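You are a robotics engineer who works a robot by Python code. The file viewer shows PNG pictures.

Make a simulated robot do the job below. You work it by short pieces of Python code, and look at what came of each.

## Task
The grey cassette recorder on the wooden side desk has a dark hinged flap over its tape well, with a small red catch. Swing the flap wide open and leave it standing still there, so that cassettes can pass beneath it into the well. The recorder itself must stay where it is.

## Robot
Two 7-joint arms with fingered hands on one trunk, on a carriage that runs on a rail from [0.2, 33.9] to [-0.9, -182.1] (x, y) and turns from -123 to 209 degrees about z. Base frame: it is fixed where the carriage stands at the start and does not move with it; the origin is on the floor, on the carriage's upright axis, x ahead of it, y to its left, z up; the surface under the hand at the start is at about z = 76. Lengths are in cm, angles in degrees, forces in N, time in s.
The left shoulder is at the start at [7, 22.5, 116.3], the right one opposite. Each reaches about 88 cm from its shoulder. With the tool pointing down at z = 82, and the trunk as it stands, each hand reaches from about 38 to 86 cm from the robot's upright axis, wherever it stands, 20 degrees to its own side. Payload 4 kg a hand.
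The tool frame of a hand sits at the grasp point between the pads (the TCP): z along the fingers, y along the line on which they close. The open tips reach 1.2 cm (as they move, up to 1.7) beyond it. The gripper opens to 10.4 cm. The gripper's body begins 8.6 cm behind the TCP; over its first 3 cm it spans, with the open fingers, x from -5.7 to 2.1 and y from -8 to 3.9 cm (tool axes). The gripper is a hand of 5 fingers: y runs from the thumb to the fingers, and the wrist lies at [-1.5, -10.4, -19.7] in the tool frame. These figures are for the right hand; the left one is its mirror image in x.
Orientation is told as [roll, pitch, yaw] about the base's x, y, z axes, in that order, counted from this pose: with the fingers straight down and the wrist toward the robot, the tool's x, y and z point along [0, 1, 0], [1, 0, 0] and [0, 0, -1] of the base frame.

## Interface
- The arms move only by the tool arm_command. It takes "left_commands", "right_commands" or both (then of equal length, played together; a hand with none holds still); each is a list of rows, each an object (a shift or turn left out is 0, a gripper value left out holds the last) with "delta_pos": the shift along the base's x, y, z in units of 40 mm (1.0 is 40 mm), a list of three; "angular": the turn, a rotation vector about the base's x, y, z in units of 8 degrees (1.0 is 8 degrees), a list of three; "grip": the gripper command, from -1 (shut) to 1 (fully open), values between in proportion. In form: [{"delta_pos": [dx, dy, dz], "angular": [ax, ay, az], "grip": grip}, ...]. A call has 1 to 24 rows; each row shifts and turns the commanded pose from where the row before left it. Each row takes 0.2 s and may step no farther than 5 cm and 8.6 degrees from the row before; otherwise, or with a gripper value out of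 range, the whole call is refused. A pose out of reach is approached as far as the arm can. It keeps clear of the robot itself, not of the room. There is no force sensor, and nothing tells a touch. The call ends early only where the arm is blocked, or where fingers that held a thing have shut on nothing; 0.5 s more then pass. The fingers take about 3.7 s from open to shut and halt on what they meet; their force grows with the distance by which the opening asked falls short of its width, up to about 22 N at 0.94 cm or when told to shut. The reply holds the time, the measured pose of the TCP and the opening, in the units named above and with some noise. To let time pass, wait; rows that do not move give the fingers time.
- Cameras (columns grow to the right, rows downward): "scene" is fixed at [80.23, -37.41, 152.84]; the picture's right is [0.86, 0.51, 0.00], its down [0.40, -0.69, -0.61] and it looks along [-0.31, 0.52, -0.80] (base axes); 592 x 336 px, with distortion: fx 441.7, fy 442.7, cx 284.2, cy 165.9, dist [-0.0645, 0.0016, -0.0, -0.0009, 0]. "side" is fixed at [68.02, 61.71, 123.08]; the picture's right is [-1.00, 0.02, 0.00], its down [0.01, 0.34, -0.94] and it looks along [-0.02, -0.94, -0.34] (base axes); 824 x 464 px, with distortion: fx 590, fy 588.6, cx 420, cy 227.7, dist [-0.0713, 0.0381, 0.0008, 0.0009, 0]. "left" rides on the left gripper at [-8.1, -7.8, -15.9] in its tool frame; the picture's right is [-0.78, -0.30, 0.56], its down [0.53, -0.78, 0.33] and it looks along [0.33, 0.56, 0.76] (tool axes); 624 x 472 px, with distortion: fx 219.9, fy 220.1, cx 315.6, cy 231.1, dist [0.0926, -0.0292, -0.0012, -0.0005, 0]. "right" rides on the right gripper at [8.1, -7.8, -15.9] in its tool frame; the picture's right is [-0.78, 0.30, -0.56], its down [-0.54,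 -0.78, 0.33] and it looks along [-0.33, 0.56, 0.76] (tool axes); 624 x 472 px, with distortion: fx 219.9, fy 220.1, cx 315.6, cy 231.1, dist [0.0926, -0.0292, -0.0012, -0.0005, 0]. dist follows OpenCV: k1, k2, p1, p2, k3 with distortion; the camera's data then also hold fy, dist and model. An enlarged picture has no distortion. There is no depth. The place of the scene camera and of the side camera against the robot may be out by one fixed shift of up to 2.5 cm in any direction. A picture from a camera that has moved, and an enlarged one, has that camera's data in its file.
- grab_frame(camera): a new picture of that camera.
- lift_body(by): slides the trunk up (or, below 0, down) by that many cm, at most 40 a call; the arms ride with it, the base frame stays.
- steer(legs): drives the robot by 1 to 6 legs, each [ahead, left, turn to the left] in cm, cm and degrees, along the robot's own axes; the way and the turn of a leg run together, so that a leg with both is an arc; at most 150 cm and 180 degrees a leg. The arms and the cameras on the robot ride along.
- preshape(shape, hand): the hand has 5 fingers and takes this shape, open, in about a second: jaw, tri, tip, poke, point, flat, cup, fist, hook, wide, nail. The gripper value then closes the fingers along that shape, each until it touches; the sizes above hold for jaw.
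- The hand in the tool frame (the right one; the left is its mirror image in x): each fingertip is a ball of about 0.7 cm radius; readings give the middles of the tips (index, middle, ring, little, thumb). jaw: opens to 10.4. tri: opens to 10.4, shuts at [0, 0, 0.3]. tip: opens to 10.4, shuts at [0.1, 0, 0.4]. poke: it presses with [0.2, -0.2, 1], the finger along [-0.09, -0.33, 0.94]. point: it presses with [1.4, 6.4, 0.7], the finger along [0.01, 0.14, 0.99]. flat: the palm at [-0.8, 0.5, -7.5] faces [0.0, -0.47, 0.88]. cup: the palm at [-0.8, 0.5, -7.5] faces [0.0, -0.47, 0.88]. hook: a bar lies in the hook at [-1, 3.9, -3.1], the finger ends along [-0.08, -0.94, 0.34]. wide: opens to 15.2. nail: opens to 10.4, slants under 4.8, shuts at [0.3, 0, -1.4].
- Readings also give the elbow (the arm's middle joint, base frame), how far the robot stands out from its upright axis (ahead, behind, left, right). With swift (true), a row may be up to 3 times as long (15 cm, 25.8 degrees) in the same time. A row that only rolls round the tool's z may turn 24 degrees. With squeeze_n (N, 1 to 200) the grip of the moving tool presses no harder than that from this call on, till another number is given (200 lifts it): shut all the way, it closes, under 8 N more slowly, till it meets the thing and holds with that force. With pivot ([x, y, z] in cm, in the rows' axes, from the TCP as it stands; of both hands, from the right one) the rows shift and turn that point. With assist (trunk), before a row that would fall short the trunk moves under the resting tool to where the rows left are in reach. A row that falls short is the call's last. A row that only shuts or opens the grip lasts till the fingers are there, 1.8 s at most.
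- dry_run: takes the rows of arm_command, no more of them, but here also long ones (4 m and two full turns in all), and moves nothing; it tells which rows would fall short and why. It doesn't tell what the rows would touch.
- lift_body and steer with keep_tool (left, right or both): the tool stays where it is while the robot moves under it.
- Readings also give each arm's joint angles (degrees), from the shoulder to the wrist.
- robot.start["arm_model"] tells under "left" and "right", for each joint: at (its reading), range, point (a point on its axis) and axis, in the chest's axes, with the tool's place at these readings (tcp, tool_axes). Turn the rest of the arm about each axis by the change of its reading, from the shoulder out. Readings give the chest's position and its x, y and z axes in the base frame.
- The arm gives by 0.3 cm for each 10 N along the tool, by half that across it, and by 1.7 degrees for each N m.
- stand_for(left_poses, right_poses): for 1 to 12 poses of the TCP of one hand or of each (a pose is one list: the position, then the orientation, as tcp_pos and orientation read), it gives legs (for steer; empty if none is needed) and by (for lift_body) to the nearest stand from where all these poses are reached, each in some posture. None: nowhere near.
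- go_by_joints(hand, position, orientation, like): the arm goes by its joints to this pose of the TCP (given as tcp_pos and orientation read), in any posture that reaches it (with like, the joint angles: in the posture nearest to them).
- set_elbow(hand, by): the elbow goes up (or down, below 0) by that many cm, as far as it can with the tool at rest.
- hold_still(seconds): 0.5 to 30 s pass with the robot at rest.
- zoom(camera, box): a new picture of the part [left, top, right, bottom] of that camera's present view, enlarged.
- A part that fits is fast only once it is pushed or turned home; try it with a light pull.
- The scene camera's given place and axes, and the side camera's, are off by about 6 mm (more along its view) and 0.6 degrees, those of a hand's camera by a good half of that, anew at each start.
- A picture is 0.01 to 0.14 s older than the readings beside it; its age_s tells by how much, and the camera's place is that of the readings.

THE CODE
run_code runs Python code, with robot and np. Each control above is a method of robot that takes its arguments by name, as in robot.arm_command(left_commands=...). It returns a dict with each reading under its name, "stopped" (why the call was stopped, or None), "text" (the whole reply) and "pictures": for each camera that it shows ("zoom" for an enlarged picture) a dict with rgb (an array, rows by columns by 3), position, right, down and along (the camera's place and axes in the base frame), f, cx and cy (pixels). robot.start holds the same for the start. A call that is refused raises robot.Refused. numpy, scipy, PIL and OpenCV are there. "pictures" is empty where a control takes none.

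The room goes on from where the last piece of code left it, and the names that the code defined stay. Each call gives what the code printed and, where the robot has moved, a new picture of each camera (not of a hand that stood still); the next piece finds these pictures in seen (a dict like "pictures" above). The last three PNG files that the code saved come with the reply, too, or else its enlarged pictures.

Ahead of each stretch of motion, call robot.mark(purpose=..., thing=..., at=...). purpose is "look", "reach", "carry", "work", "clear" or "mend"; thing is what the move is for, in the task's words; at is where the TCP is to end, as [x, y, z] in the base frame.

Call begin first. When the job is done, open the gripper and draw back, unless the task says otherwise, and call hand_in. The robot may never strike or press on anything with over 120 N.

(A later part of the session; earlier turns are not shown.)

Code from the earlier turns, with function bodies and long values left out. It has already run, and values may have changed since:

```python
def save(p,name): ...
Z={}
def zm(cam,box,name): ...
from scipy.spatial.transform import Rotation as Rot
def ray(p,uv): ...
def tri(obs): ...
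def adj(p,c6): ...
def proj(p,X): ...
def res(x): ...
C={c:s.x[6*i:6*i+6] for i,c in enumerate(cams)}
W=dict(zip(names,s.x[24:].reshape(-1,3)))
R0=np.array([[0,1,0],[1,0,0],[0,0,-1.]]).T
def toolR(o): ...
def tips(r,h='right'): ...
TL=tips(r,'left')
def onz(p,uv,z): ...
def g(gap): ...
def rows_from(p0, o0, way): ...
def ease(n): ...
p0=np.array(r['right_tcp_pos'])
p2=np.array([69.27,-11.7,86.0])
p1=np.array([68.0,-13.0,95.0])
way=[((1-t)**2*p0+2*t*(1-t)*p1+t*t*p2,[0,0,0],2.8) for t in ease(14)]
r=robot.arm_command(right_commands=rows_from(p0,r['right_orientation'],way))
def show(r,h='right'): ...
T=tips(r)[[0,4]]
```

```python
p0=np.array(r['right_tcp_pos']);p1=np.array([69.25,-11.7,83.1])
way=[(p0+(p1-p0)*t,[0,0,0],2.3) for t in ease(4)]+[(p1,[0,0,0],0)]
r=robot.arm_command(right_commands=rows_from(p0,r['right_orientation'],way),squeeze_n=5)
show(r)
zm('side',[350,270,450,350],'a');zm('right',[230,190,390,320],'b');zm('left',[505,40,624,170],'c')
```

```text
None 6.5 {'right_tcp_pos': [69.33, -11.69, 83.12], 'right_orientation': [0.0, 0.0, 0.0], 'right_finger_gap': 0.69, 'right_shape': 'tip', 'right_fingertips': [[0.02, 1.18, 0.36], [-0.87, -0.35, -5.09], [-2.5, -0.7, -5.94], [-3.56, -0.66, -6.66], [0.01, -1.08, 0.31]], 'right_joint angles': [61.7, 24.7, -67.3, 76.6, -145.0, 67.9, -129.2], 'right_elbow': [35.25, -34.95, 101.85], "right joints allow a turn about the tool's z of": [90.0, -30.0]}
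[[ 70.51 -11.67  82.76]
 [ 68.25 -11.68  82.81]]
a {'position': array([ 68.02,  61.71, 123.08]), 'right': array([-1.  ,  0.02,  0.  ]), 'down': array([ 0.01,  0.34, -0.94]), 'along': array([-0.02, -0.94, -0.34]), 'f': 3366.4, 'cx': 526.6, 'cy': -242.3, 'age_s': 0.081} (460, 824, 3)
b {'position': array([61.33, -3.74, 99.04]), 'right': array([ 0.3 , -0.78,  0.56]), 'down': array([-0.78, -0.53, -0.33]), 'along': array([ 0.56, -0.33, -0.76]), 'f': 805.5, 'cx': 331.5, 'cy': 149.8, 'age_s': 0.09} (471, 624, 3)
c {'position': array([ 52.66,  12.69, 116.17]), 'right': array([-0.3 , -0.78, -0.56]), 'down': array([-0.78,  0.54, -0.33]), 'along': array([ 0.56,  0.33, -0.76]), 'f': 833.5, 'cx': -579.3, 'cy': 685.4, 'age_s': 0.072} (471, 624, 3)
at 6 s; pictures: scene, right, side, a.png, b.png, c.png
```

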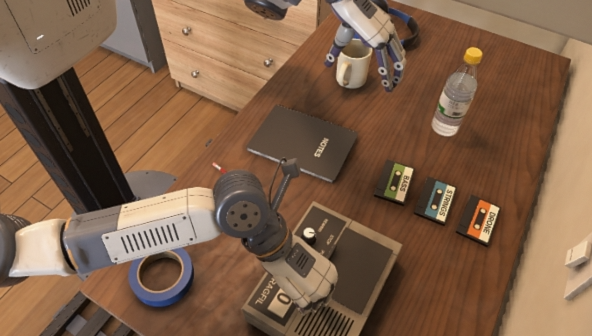

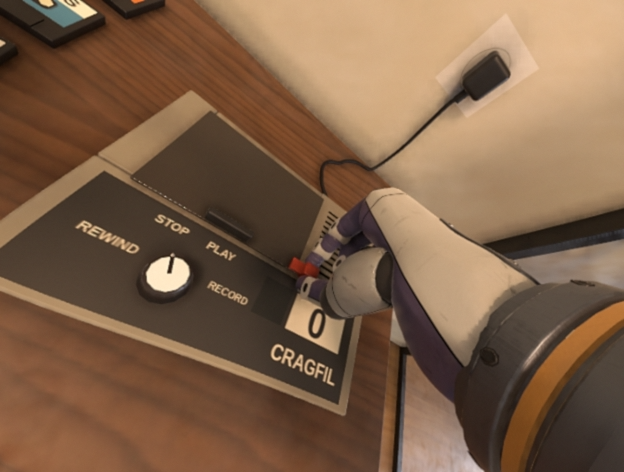

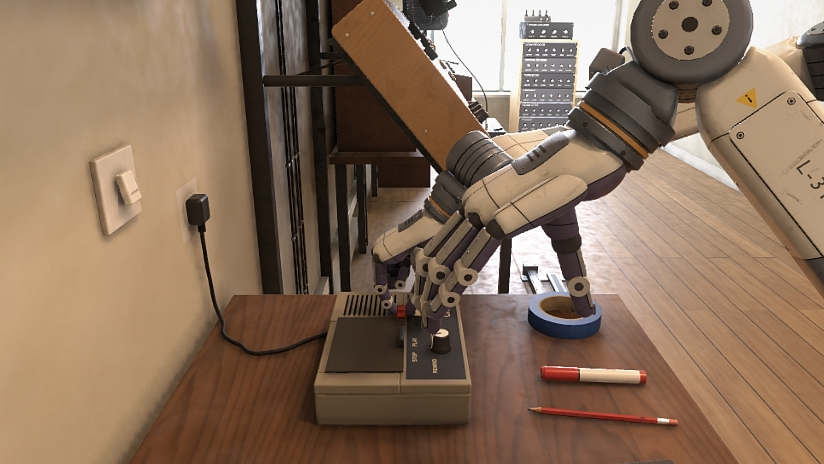

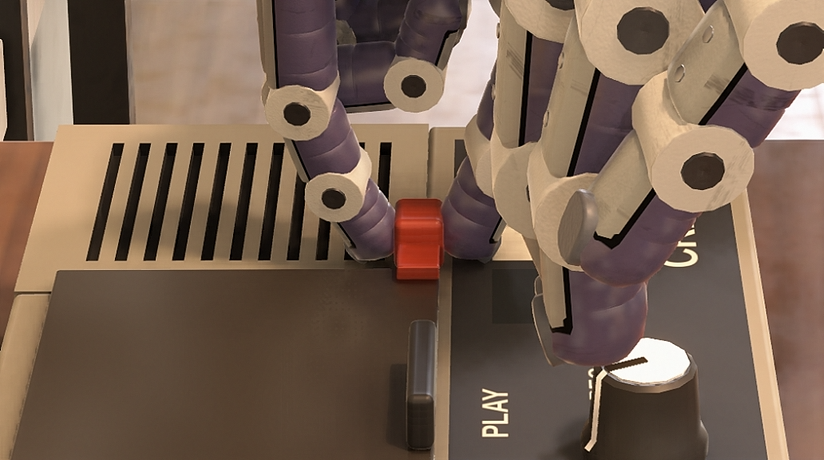

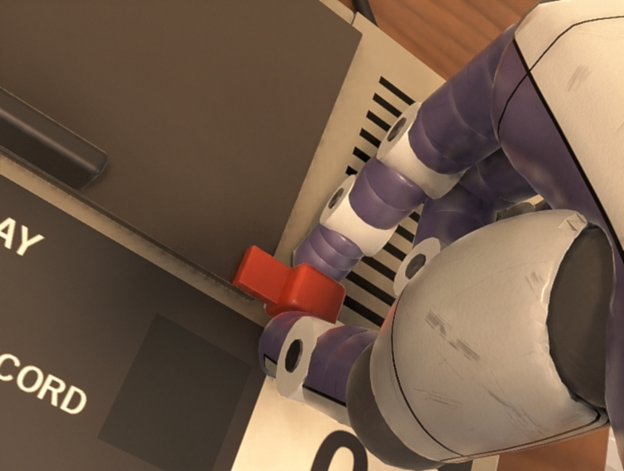

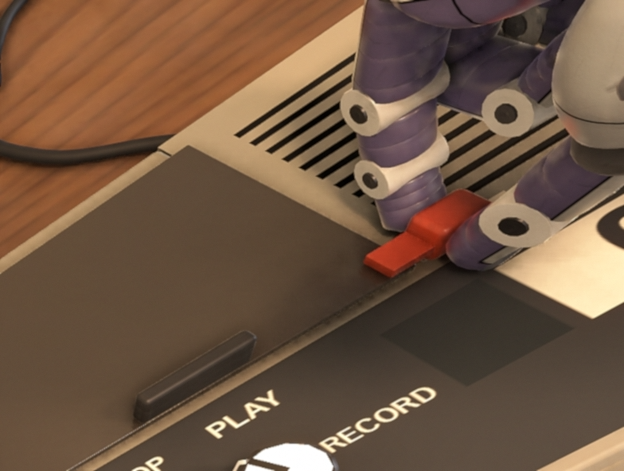

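```python
robot.mark(purpose='work',thing='the small red catch',at=[69.3,-12.9,83.1])
e=np.diff(np.r_[0,ease(5)])
r=robot.arm_command(right_commands=[{'delta_pos':[0,-1.2*d/4,0]} for d in e])
show(r)
zm('side',[350,270,450,350],'a');zm('right',[230,190,390,320],'b');zm('left',[505,40,624,170],'c')
```

```text
None 7.7 {'right_tcp_pos': [69.13, -13.05, 83.08], 'right_orientation': [0.0, -0.1, 0.0], 'right_finger_gap': 0.47, 'right_shape': 'tip', 'right_fingertips': [[0.02, 1.18, 0.36], [-0.72, -0.32, -5.58], [-2.57, -0.65, -6.31], [-3.62, -0.68, -6.88], [0.01, -1.08, 0.31]], 'right_joint angles': [61.5, 26.4, -67.1, 77.3, -144.3, 67.4, -129.9], 'right_elbow': [35.11, -36.18, 102.11], "right joints allow a turn about the tool's z of": [90.0, -30.0]}
[[ 70.31 -13.03  82.72]
 [ 68.05 -13.04  82.77]]
a {'position': array([ 68.02,  61.71, 123.08]), 'right': array([-1.  ,  0.02,  0.  ]), 'down': array([ 0.01,  0.34, -0.94]), 'along': array([-0.02, -0.94, -0.34]), 'f': 3366.4, 'cx': 526.6, 'cy': -242.3, 'age_s': 0.093} (460, 824, 3)
b {'position': array([61.25, -4.84, 99.07]), 'right': array([ 0.3 , -0.78,  0.56]), 'down': array([-0.78, -0.54, -0.33]), 'along': array([ 0.56, -0.33, -0.76]), 'f': 805.5, 'cx': 331.5, 'cy': 149.8, 'age_s': 0.068} (471, 624, 3)
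c {'position': array([ 52.68,  12.71, 116.15]), 'right': array([-0.3 , -0.78, -0.56]), 'down': array([-0.78,  0.54, -0.33]), 'along': array([ 0.56,  0.33, -0.76]), 'f': 833.5, 'cx': -579.3, 'cy': 685.4, 'age_s': 0.084} (471, 624, 3)
at 8 s; pictures: scene, right, side, a.png, b.png, c.png
```

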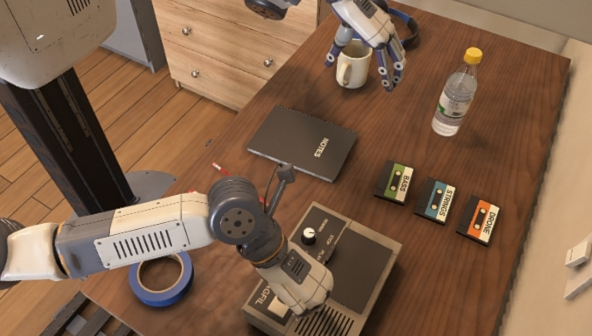

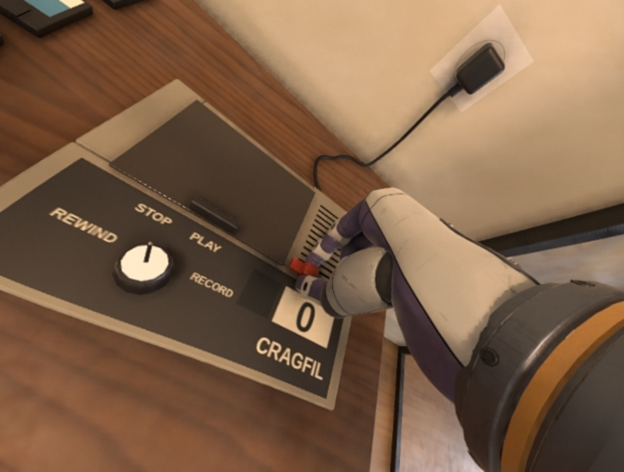

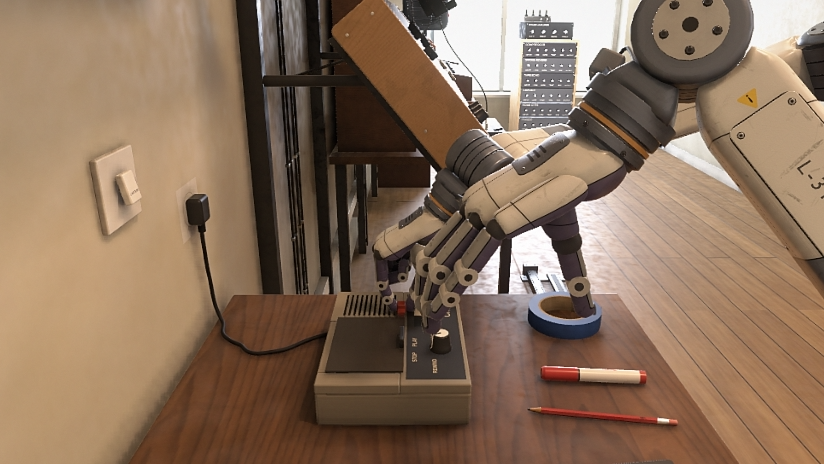

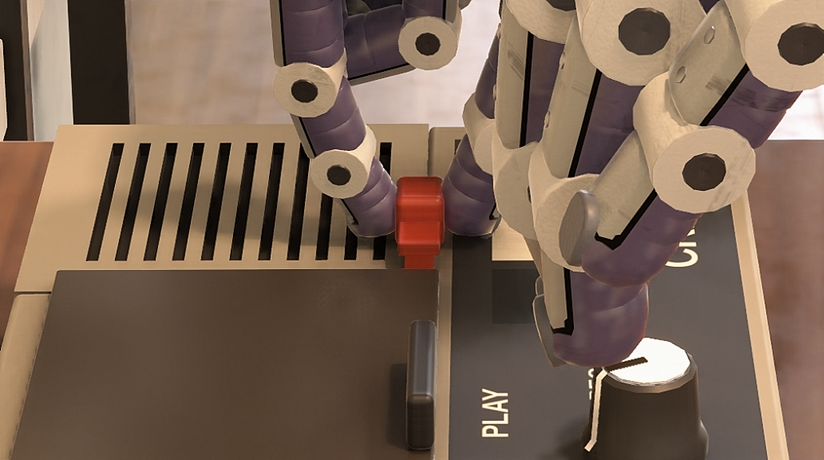

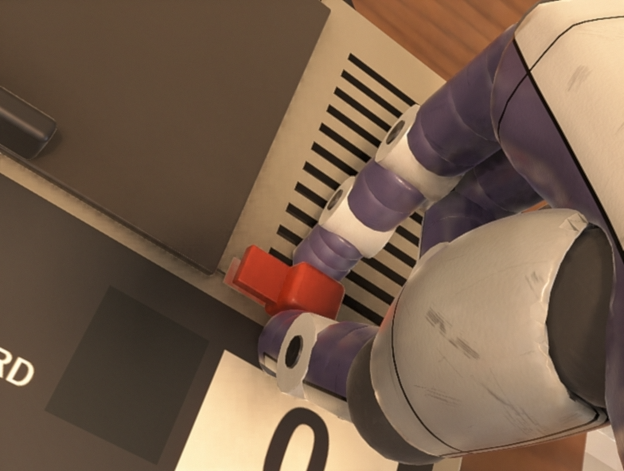

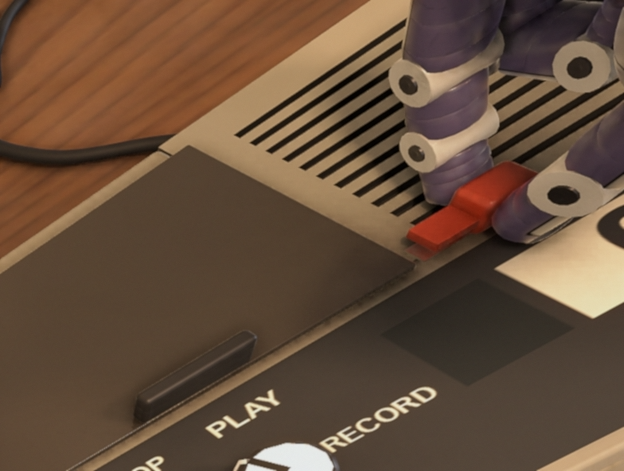

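```python
A=lambda n,c:adj(Z[n],C[c])
tc=np.array([69.25,-12.9,83.1])
X,e=tri([(A('b','R'),(293,350)),(A('c','L'),(562,195))]);print('thumb IP',X-tc,e)
X,e=tri([(A('b','R'),(337,197)),(A('c','L'),(416,153)),(A('a','D'),(339,174))]);print('index DIP',X-tc,e)
X,e=tri([(A('b','R'),(396,131)),(A('c','L'),(408,83)),(A('a','D'),(302,90))]);print('index PIP',X-tc,e)
X,e=tri([(A('rb','R'),(281,405)),(A('lc','L'),(605,157))]);print('thumb IP open',X-np.array([69.27,-11.7,86]),e)
X,e=tri([(A('b','R'),(249,246)),(A('c','L'),(408,232))]);print('tongue',X,e)
print('knob top rim',[onz(A('rc','R'),uv,84.2) for uv in [(283,275),(272,259),(228,285),(255,303)]])
print('knob base rim',[onz(A('rc','R'),uv,81.9) for uv in [(216,292),(240,318)]])
zm('left',[500,0,624,130],'c2');zm('side',[350,200,470,330],'a2')
```

```text
thumb IP [-2.1   0.83  1.55] [0.04, 0.04]
index DIP [2.01 0.82 0.94] [0.05, 0.03, 0.04]
index PIP [2.84 1.09 3.32] [0.01, 0.01, 0.01]
thumb IP open [-3.19  0.83  1.65] [0.03, 0.03]
tongue [ 69.76 -11.08  82.53] [0.04, 0.04]
knob top rim [array([64.79, -3.56, 84.2 ]), array([65.19, -2.8 , 84.2 ]), array([63.53, -2.02, 84.2 ]), array([63.32, -3.27, 84.2 ])]
knob base rim [array([63.35, -1.6 , 81.9 ]), array([62.77, -3.08, 81.9 ])]
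c2 {'position': array([ 52.68,  12.71, 116.15]), 'right': array([-0.3 , -0.78, -0.56]), 'down': array([-0.78,  0.54, -0.33]), 'along': array([ 0.56,  0.33, -0.76]), 'f': 788.0, 'cx': -537.7, 'cy': 807.7, 'age_s': 0.084} (471, 624, 3)
a2 {'position': array([ 68.02,  61.71, 123.08]), 'right': array([-1.  ,  0.02,  0.  ]), 'down': array([ 0.01,  0.34, -0.94]), 'along': array([-0.02, -0.94, -0.34]), 'f': 2077.8, 'cx': 447.4, 'cy': 97.7, 'age_s': 0.093} (460, 824, 3)
at 8 s; pictures: c2.png, a2.png
```

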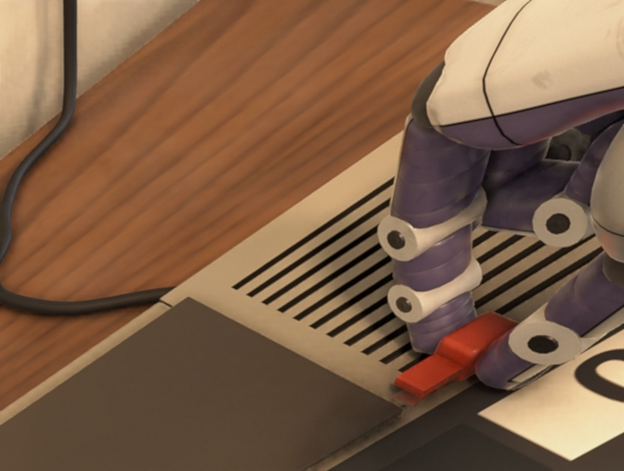

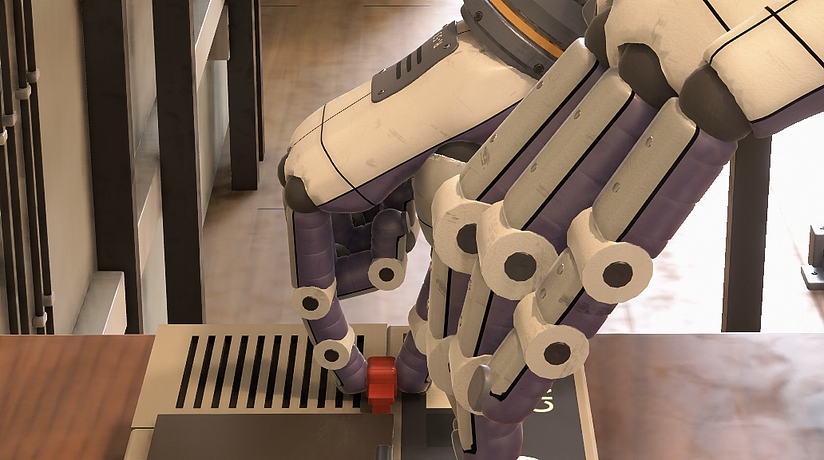

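```python
robot.mark(purpose='clear',thing='the small red catch',at=[69.25,-12.9,83.1])
r=robot.arm_command(right_commands=[{'grip':g(2.2)}])
show(r)
zm('right',[230,190,390,320],'b');zm('left',[505,40,624,170],'c')
```

```text
None 9.1 {'right_tcp_pos': [69.11, -13.15, 83.06], 'right_orientation': [0.0, 0.0, 0.0], 'right_finger_gap': 2.2, 'right_shape': 'tip', 'right_fingertips': [[0.03, 1.88, 0.42], [-0.83, -0.33, -4.88], [-2.46, -0.57, -5.7], [-3.71, -0.78, -6.17], [-0.04, -1.84, 0.32]], 'right_joint angles': [61.5, 26.4, -67.1, 77.4, -144.3, 67.4, -129.9], 'right_elbow': [34.87, -35.95, 102.17], "right joints allow a turn about the tool's z of": [90.0, -30.0]}
[[ 70.99 -13.12  82.64]
 [ 67.27 -13.19  82.74]]
b {'position': array([61.25, -4.86, 99.02]), 'right': array([ 0.3 , -0.78,  0.56]), 'down': array([-0.78, -0.54, -0.33]), 'along': array([ 0.56, -0.33, -0.76]), 'f': 805.5, 'cx': 331.5, 'cy': 149.8, 'age_s': 0.08} (471, 624, 3)
c {'position': array([ 52.7 ,  12.69, 116.15]), 'right': array([-0.3 , -0.78, -0.56]), 'down': array([-0.78,  0.54, -0.33]), 'along': array([ 0.56,  0.33, -0.76]), 'f': 833.5, 'cx': -579.3, 'cy': 685.4, 'age_s': 0.062} (471, 624, 3)
at 9 s; pictures: scene, right, side, b.png, c.png
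```

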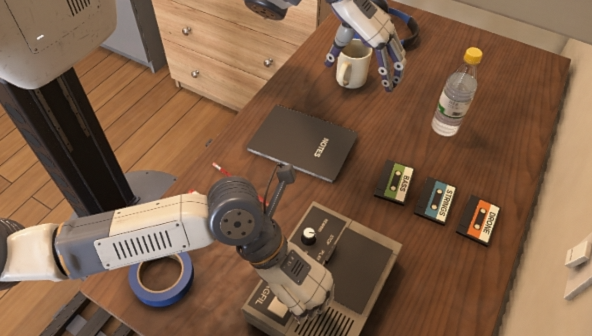

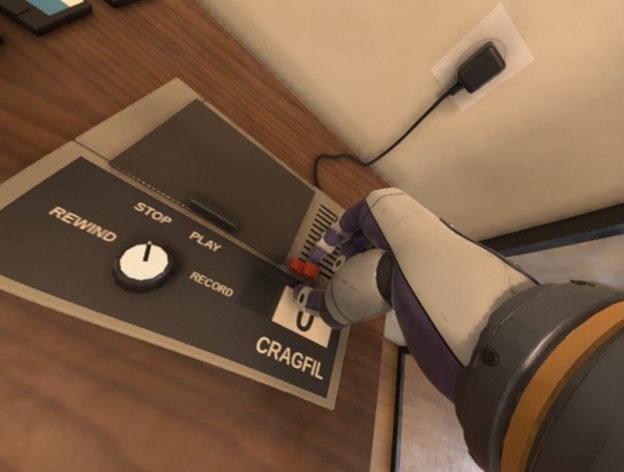

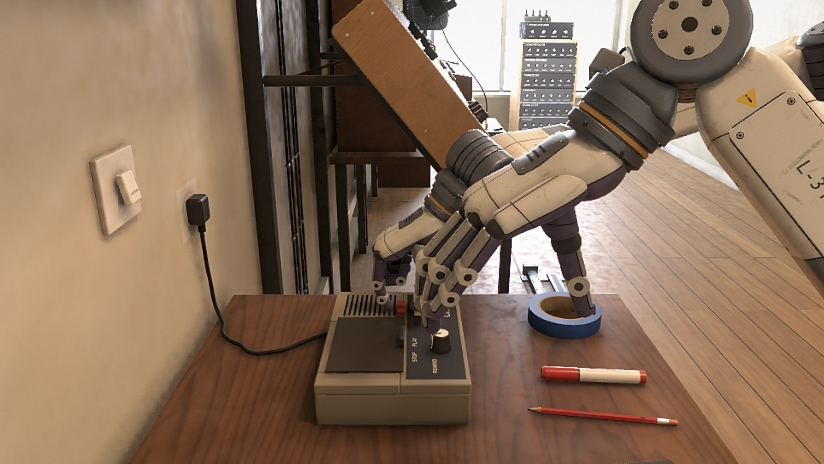

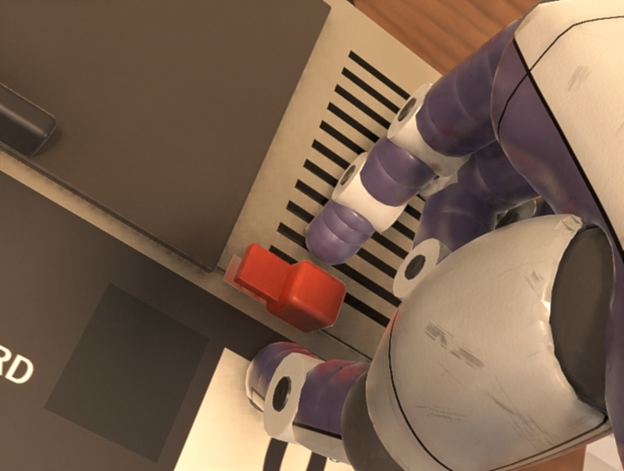

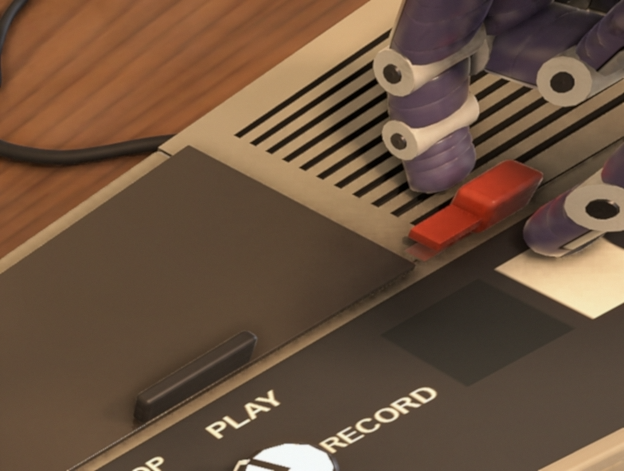

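```python
robot.mark(purpose='reach',thing='the rib of the hinged flap',at=[69.15,-4.8,83.3])
p0=np.array([69.19,-13.0,83.1]);p3=np.array([69.15,-4.8,83.32]);c1=p0+[0.05,0.5,1.3];c2=p3+[0,-1,0.8]
way=[((1-t)**3*p0+3*t*(1-t)**2*c1+3*t*t*(1-t)*c2+t**3*p3,[0,0,0],2.2 if t<0.6 else 1.7) for t in ease(7)]+[(p3,[0,0,0],0)]
r=robot.arm_command(right_commands=rows_from(p0,[0,0,0],way),squeeze_n=6)
show(r)
zm('side',[350,280,450,370],'a');zm('right',[230,190,390,320],'b');zm('left',[460,60,600,190],'c')
```

```text
None 12.1 {'right_tcp_pos': [69.29, -4.68, 83.34], 'right_orientation': [0.0, -0.1, 0.0], 'right_finger_gap': 0.05, 'right_shape': 'tip', 'right_fingertips': [[0.11, 0.73, 0.42], [-0.98, -0.4, -5.16], [-2.47, -0.71, -5.99], [-3.65, -0.74, -6.56], [-0.02, -0.98, 0.42]], 'right_joint angles': [63.3, 15.5, -68.8, 71.9, -148.1, 70.8, -125.3], 'right_elbow': [37.21, -29.69, 101.88], "right joints allow a turn about the tool's z of": [70.0, -30.0]}
[[70.02 -4.57 82.92]
 [68.31 -4.7  82.92]]
a {'position': array([ 68.02,  61.71, 123.08]), 'right': array([-1.  ,  0.02,  0.  ]), 'down': array([ 0.01,  0.34, -0.94]), 'along': array([-0.02, -0.94, -0.34]), 'f': 2988.1, 'cx': 513.9, 'cy': -265.9, 'age_s': 0.077} (460, 824, 3)
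b {'position': array([61.33,  3.3 , 99.47]), 'right': array([ 0.3 , -0.78,  0.56]), 'down': array([-0.78, -0.53, -0.33]), 'along': array([ 0.56, -0.33, -0.76]), 'f': 805.5, 'cx': 331.5, 'cy': 149.8, 'age_s': 0.085} (471, 624, 3)
c {'position': array([ 52.66,  12.71, 116.16]), 'right': array([-0.3 , -0.78, -0.56]), 'down': array([-0.78,  0.54, -0.33]), 'along': array([ 0.56,  0.33, -0.76]), 'f': 842.9, 'cx': -459.1, 'cy': 616.3, 'age_s': 0.067} (471, 624, 3)
at 12 s; pictures: scene, right, side, a.png, b.png, c.png
```

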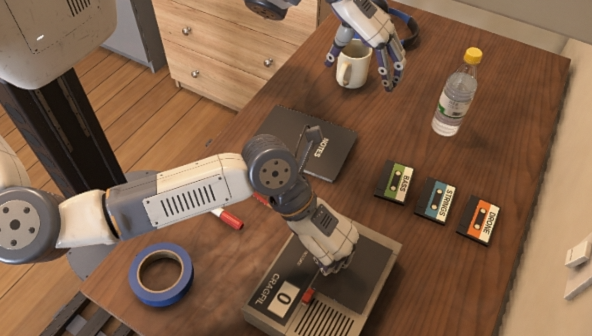

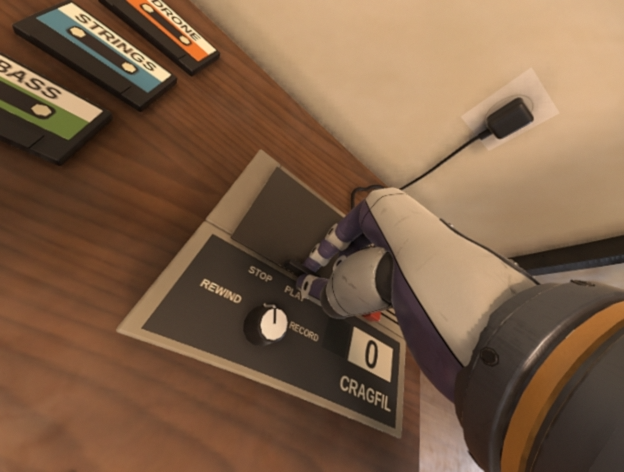

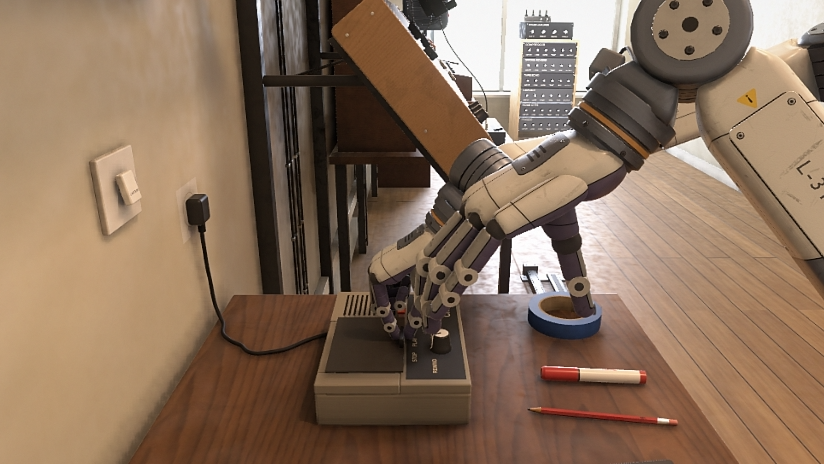

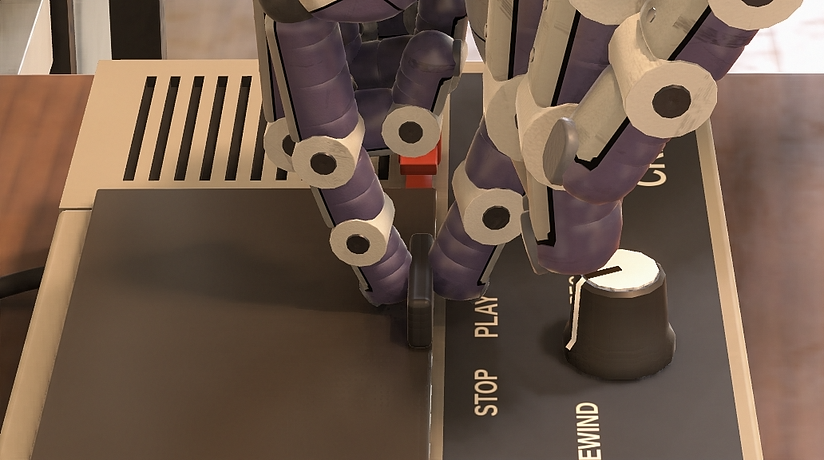

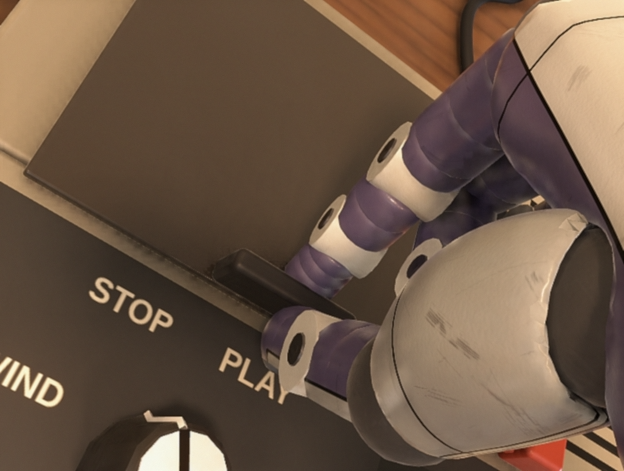

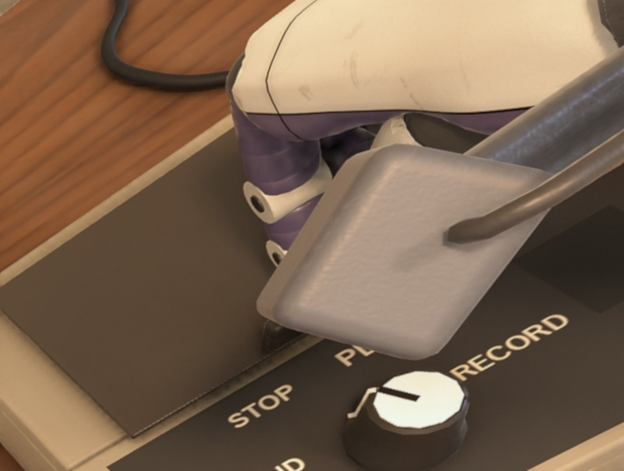

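```python
H=np.array([78.1,-4.75,81.97])
Ry=lambda a:Rot.from_euler('y',a,degrees=True).as_matrix()
p0=np.array([69.22,-4.75,83.35]);off=np.array([0,0,-0.4]);b0=p0+off
way=[]
for t in ease(9):
    th=28*t;ph=13*t
    way.append((H+Ry(th)@(b0-H)-Ry(ph)@off,[0,ph,0],None))
rows=rows_from(p0,[0,0,0],way)
d=robot.dry_run(right_commands=rows);print(d['text'])
if 'every row is in reach' in d['text']:
    robot.mark(purpose='work',thing='the hinged flap',at=way[-1][0].tolist())
    r=robot.arm_command(right_commands=rows);show(r);cur=way[-1];print(cur)
    zm('side',[320,260,450,385],'a');zm('right',[200,170,390,320],'b');zm('scene',[280,210,410,330],'c')
```

```text
every row is in reach
right fingertips at the last pose, as now bent (base frame): [[71.3, -4.7, 86.8], [71.5, -5.7, 92.5], [71.4, -7.3, 93.4], [71.5, -8.4, 94.0], [69.7, -4.8, 87.3]]
None 14.4 {'right_tcp_pos': [70.73, -4.75, 87.35], 'right_orientation': [0.3, 13.0, 0.1], 'right_finger_gap': 0.22, 'right_shape': 'tip', 'right_fingertips': [[0.11, 0.59, 0.41], [-0.84, -0.32, -5.8], [-2.46, -0.41, -6.56], [-3.7, -0.6, -7.02], [-0.02, -0.98, 0.42]], 'right_joint angles': [72.8, 8.7, -67.8, 53.9, -130.8, 76.6, -138.1], 'right_elbow': [39.76, -25.71, 107.08], "right joints allow a turn about the tool's z of": [50.0, -20.0]}
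[[71.21 -4.64 86.82]
 [69.68 -4.77 87.16]]
(array([70.81, -4.75, 87.39]), [0, np.float64(13.0), 0], None)
a {'position': array([ 68.02,  61.71, 123.08]), 'right': array([-1.  ,  0.02,  0.  ]), 'down': array([ 0.01,  0.34, -0.94]), 'along': array([-0.02, -0.94, -0.34]), 'f': 2148.3, 'cx': 540.5, 'cy': -118.1, 'age_s': 0.068} (460, 824, 3)
b {'position': array([ 66.53,   3.47, 104.63]), 'right': array([ 0.41, -0.78,  0.47]), 'down': array([-0.83, -0.53, -0.15]), 'along': array([ 0.37, -0.33, -0.87]), 'f': 699.5, 'cx': 374.4, 'cy': 192.4, 'age_s': 0.077} (471, 624, 3)
c {'position': array([ 80.23, -37.41, 152.84]), 'right': array([0.86, 0.51, 0.  ]), 'down': array([ 0.4 , -0.69, -0.61]), 'along': array([-0.31,  0.52, -0.8 ]), 'f': 1210.2, 'cx': 126.7, 'cy': -120.8, 'age_s': 0.065} (335, 592, 3)
at 14 s; pictures: scene, right, side, a.png, b.png, c.png
```

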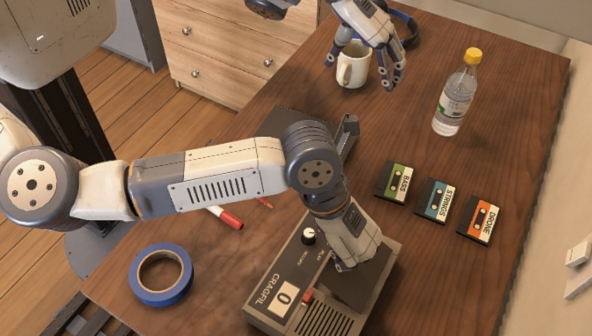

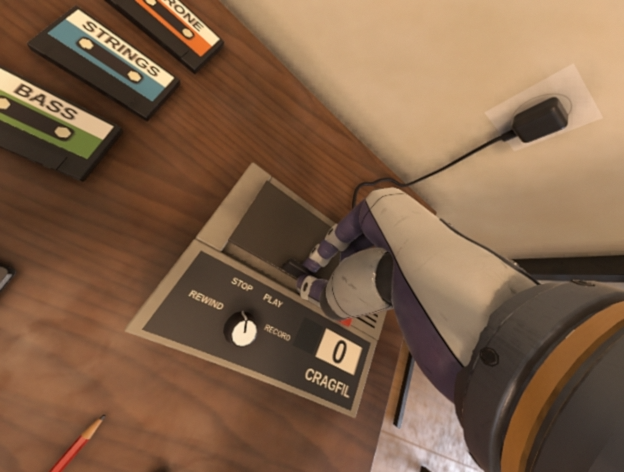

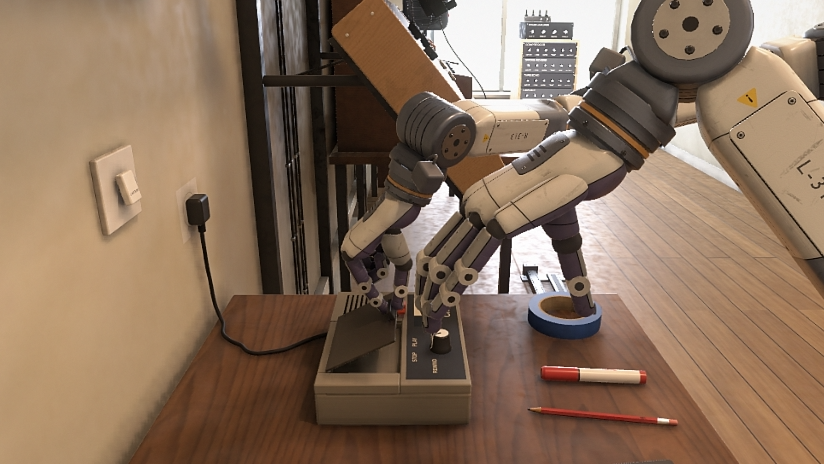

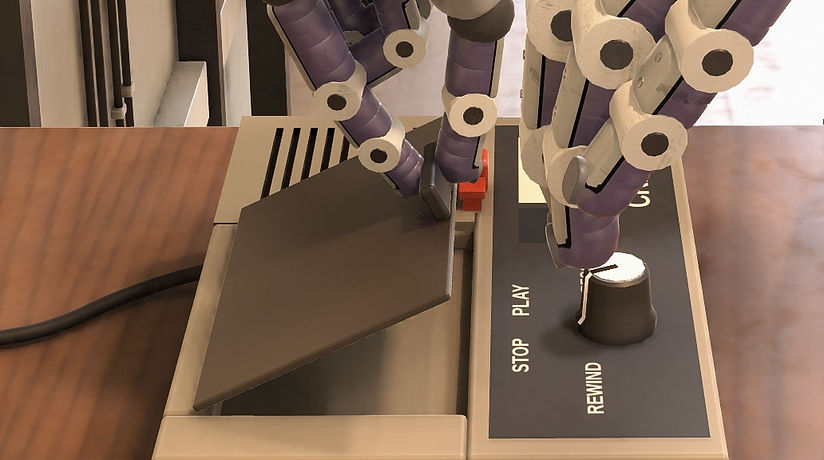

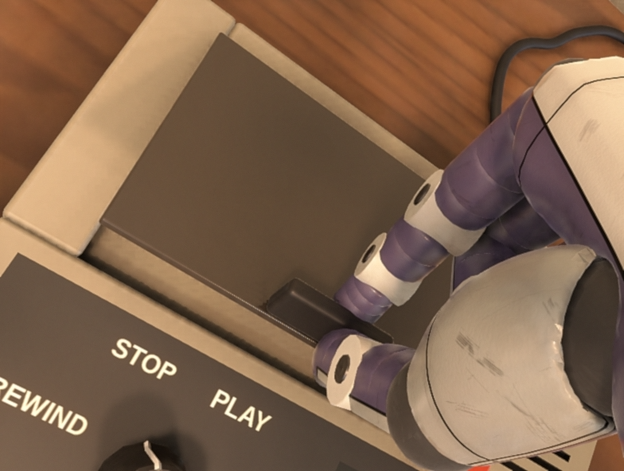

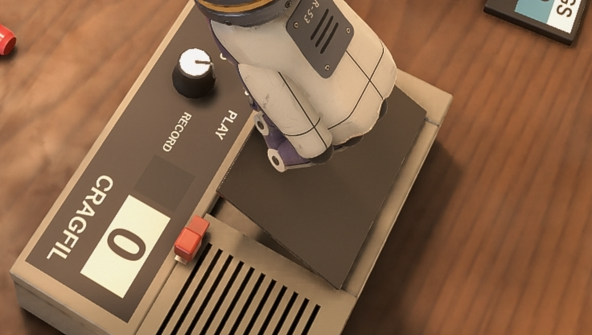

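```python
def ony(p,uv,y):
    o,d=ray(p,uv);return o+d*(y-o[1])/d[1]
def ang(X): return np.degrees(np.arctan2(X[2]-H[2],H[0]-X[0])),np.hypot(X[2]-H[2],H[0]-X[0])
X=ony(A('a','D'),(448,291),2.43);print(X,ang(X),ony(A('a','D'),(193,405),2.4))
X=ony(A('b','R'),(104,220),2.43);print(X,ang(X))
robot.mark(purpose='reach',thing='the underside of the hinged flap',at=[72.5,-4.75,86.0])
r=robot.arm_command(right_commands=[{'grip':g(1.7)}]);show(r)
zm('side',[320,260,450,385],'a');zm('right',[200,170,390,320],'b')
```

```text
[69.85  2.43 86.41] (np.float64(28.27337272798889), np.float64(9.363154014918447)) [78.07  2.4  82.25]
[70.19  2.43 83.37] (np.float64(10.060384743490644), np.float64(8.03417634767217))
None 15.8 {'right_tcp_pos': [70.78, -4.83, 87.34], 'right_orientation': [0.1, 12.8, 0.0], 'right_finger_gap': 1.56, 'right_shape': 'tip', 'right_fingertips': [[0.1, 1.58, 0.46], [-0.82, -0.41, -5.15], [-2.51, -0.62, -5.86], [-3.77, -0.84, -6.31], [-0.04, -1.67, 0.24]], 'right_joint angles': [72.8, 8.8, -67.9, 53.9, -130.9, 76.4, -138.0], 'right_elbow': [39.79, -25.9, 106.79], "right joints allow a turn about the tool's z of": [50.0, -20.0]}
[[72.22 -4.73 86.54]
 [69.1  -4.87 87.48]]
a {'position': array([ 68.02,  61.71, 123.08]), 'right': array([-1.  ,  0.02,  0.  ]), 'down': array([ 0.01,  0.34, -0.94]), 'along': array([-0.02, -0.94, -0.34]), 'f': 2148.3, 'cx': 540.5, 'cy': -118.1, 'age_s': 0.079} (460, 824, 3)
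b {'position': array([ 66.63,   3.31, 104.55]), 'right': array([ 0.41, -0.78,  0.47]), 'down': array([-0.83, -0.53, -0.15]), 'along': array([ 0.37, -0.33, -0.87]), 'f': 699.5, 'cx': 374.4, 'cy': 192.4, 'age_s': 0.088} (471, 624, 3)
at 16 s; pictures: scene, right, side, a.png, b.png
```

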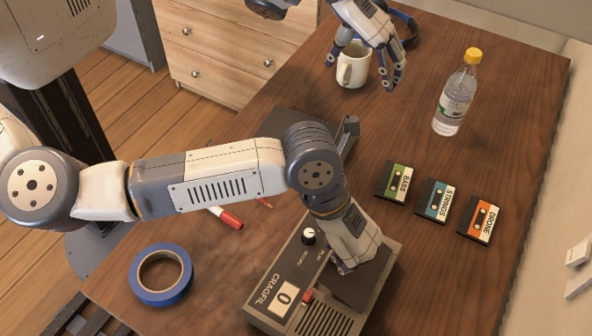

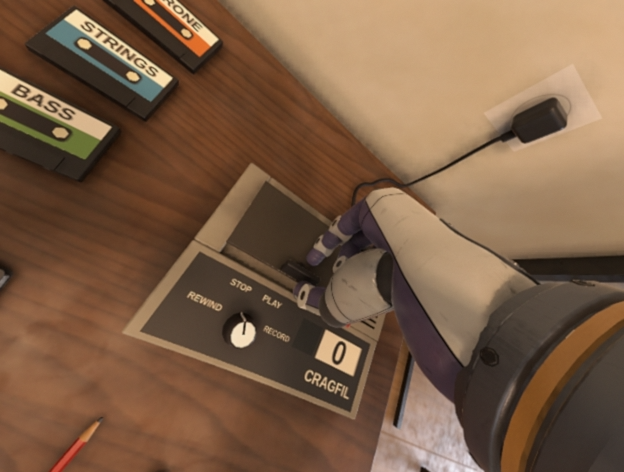

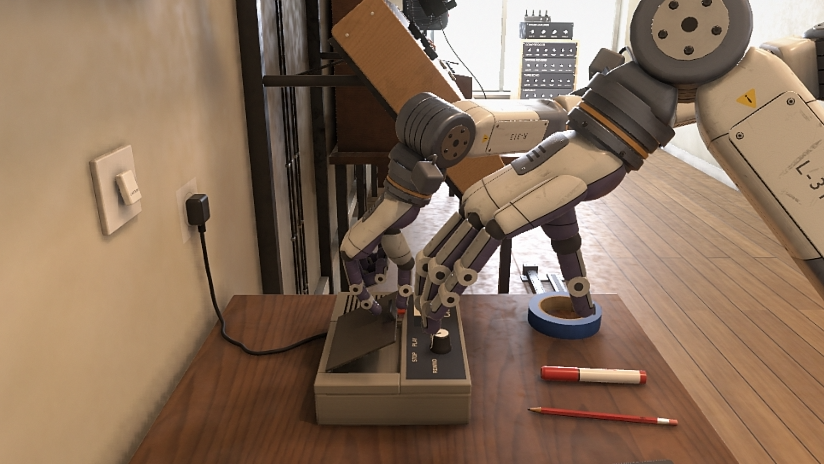

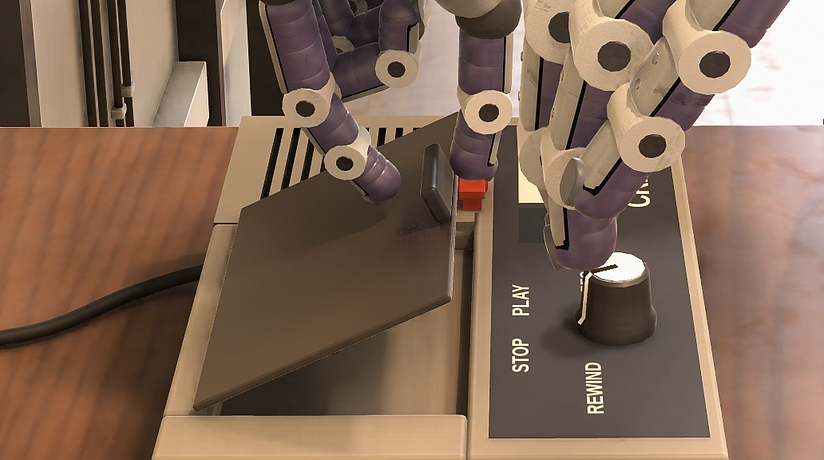

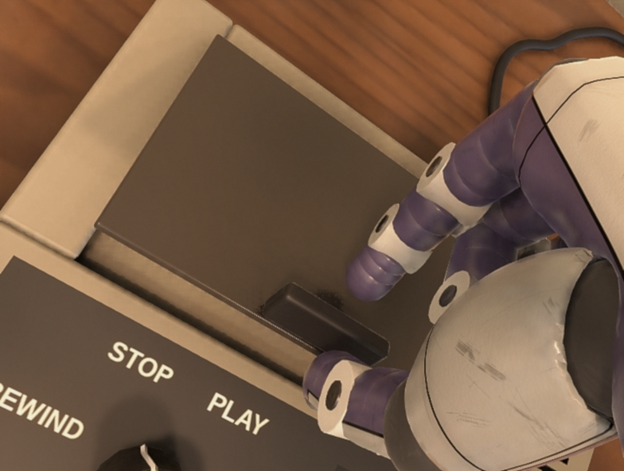

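```python
def fl(th,u,n):
    a=np.radians(th);return H+u*np.array([-np.cos(a),0,np.sin(a)])+n*np.array([np.sin(a),0,np.cos(a)])
def tcp_for(thumb,ph,gap): return thumb-Ry(ph)@np.array([-(gap/2+0.77),0,-0.3])
p0=np.array([70.79,-4.78,87.37])
way=[]
for u,n,ph,gap in [(10.55,0.7,9.5,2.3),(10.6,0.15,4,3.0),(10.55,-0.55,-2,3.6),(10.2,-1.2,-8,4.0),(9.55,-1.45,-12.5,4.0),(8.85,-1.25,-15,4.0)]:
    way.append((tcp_for(fl(26,u,n),ph,gap),[0,ph,0],gap))
sweep=[]
for th,u,n in [(29,8.7,-1.1),(34,8.55,-1.0),(40,8.45,-.95),(46,8.4,-.9),(52,8.4,-.88),(58,8.4,-.88),(63,8.4,-.88),(66.5,8.4,-.88),(68,8.4,-.88)]:
    sweep.append((tcp_for(fl(th,u,n),-15,4.0),[0,-15,0],4.0))
ext=[(tcp_for(fl(th,8.4,-.88),-15,4.0),[0,-15,0],4.0) for th in (80,90,100,110)]
print(robot.dry_run(right_commands=rows_from(p0,[0,13,0],way+sweep+ext))['text'])
for w in way+sweep:print(w)
robot.mark(purpose='work',thing='the hinged flap',at=sweep[-1][0].tolist())
r=robot.arm_command(right_commands=rows_from(p0,[0,13,0],way+sweep),squeeze_n=3);show(r);cur=sweep[-1]
zm('side',[300,260,450,400],'a');zm('right',[200,170,390,320],'b');zm('scene',[230,195,420,336],'c')
```

```text
every row is in reach
right fingertips at the last pose, as now bent (base frame): [[84.4, -4.6, 91.1], [81.0, -5.5, 96.0], [80.5, -7.2, 96.6], [80.3, -8.4, 97.2], [81.1, -4.7, 90.5]]
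(array([70.87, -4.75, 87.2 ]), [0, 9.5, 0], 2.3)
(array([70.92, -4.75, 86.89]), [0, 4, 0], 3.0)
(array([70.93, -4.75, 86.49]), [0, -2, 0], 3.6)
(array([71.11, -4.75, 86.05]), [0, -8, 0], 4.0)
(array([71.52, -4.75, 85.75]), [0, -12.5, 0], 4.0)
(array([72.2 , -4.75, 85.73]), [0, -15, 0], 4.0)
(array([72.56, -4.75, 86.23]), [0, -15, 0], 4.0)
(array([73.05, -4.75, 86.93]), [0, -15, 0], 4.0)
(array([73.61, -4.75, 87.68]), [0, -15, 0], 4.0)
(array([74.22, -4.75, 88.39]), [0, -15, 0], 4.0)
(array([74.83, -4.75, 89.05]), [0, -15, 0], 4.0)
(array([75.5 , -4.75, 89.63]), [0, -15, 0], 4.0)
(array([76.1 , -4.75, 90.06]), [0, -15, 0], 4.0)
(array([76.54, -4.75, 90.33]), [0, -15, 0], 4.0)
(array([76.74, -4.75, 90.44]), [0, -15, 0], 4.0)
None 19.1 {'right_tcp_pos': [76.62, -4.66, 90.25], 'right_orientation': [-0.2, -14.8, 0.1], 'right_finger_gap': 3.93, 'right_shape': 'tip', 'right_fingertips': [[-0.02, 2.72, 0.58], [-0.86, -0.32, -4.68], [-2.5, -0.72, -5.59], [-3.58, -0.81, -6.3], [-0.03, -2.82, 0.23]], 'right_joint angles': [72.8, 14.3, -76.6, 65.4, -152.3, 59.7, -119.3], 'right_elbow': [39.29, -28.75, 106.99], "right joints allow a turn about the tool's z of": [60.0, -30.0]}
[[79.4  -4.68 90.38]
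 [73.95 -4.7  89.31]]
a {'position': array([ 68.02,  61.71, 123.08]), 'right': array([-1.  ,  0.02,  0.  ]), 'down': array([ 0.01,  0.34, -0.94]), 'along': array([-0.02, -0.94, -0.34]), 'f': 1914.4, 'cx': 559.5, 'cy': -105.3, 'age_s': 0.083} (460, 824, 3)
b {'position': array([ 64.89,   3.39, 103.63]), 'right': array([ 0.14, -0.77,  0.62]), 'down': array([-0.67, -0.54, -0.52]), 'along': array([ 0.73, -0.34, -0.59]), 'f': 699.5, 'cx': 374.4, 'cy': 192.4, 'age_s': 0.092} (471, 624, 3)
c {'position': array([ 80.23, -37.41, 152.84]), 'right': array([0.86, 0.51, 0.  ]), 'down': array([ 0.4 , -0.69, -0.61]), 'along': array([-0.31,  0.52, -0.8 ]), 'f': 1029.7, 'cx': 198.7, 'cy': -67.9, 'age_s': 0.08} (335, 592, 3)
at 19 s; pictures: scene, right, side, a.png, b.png, c.png
```

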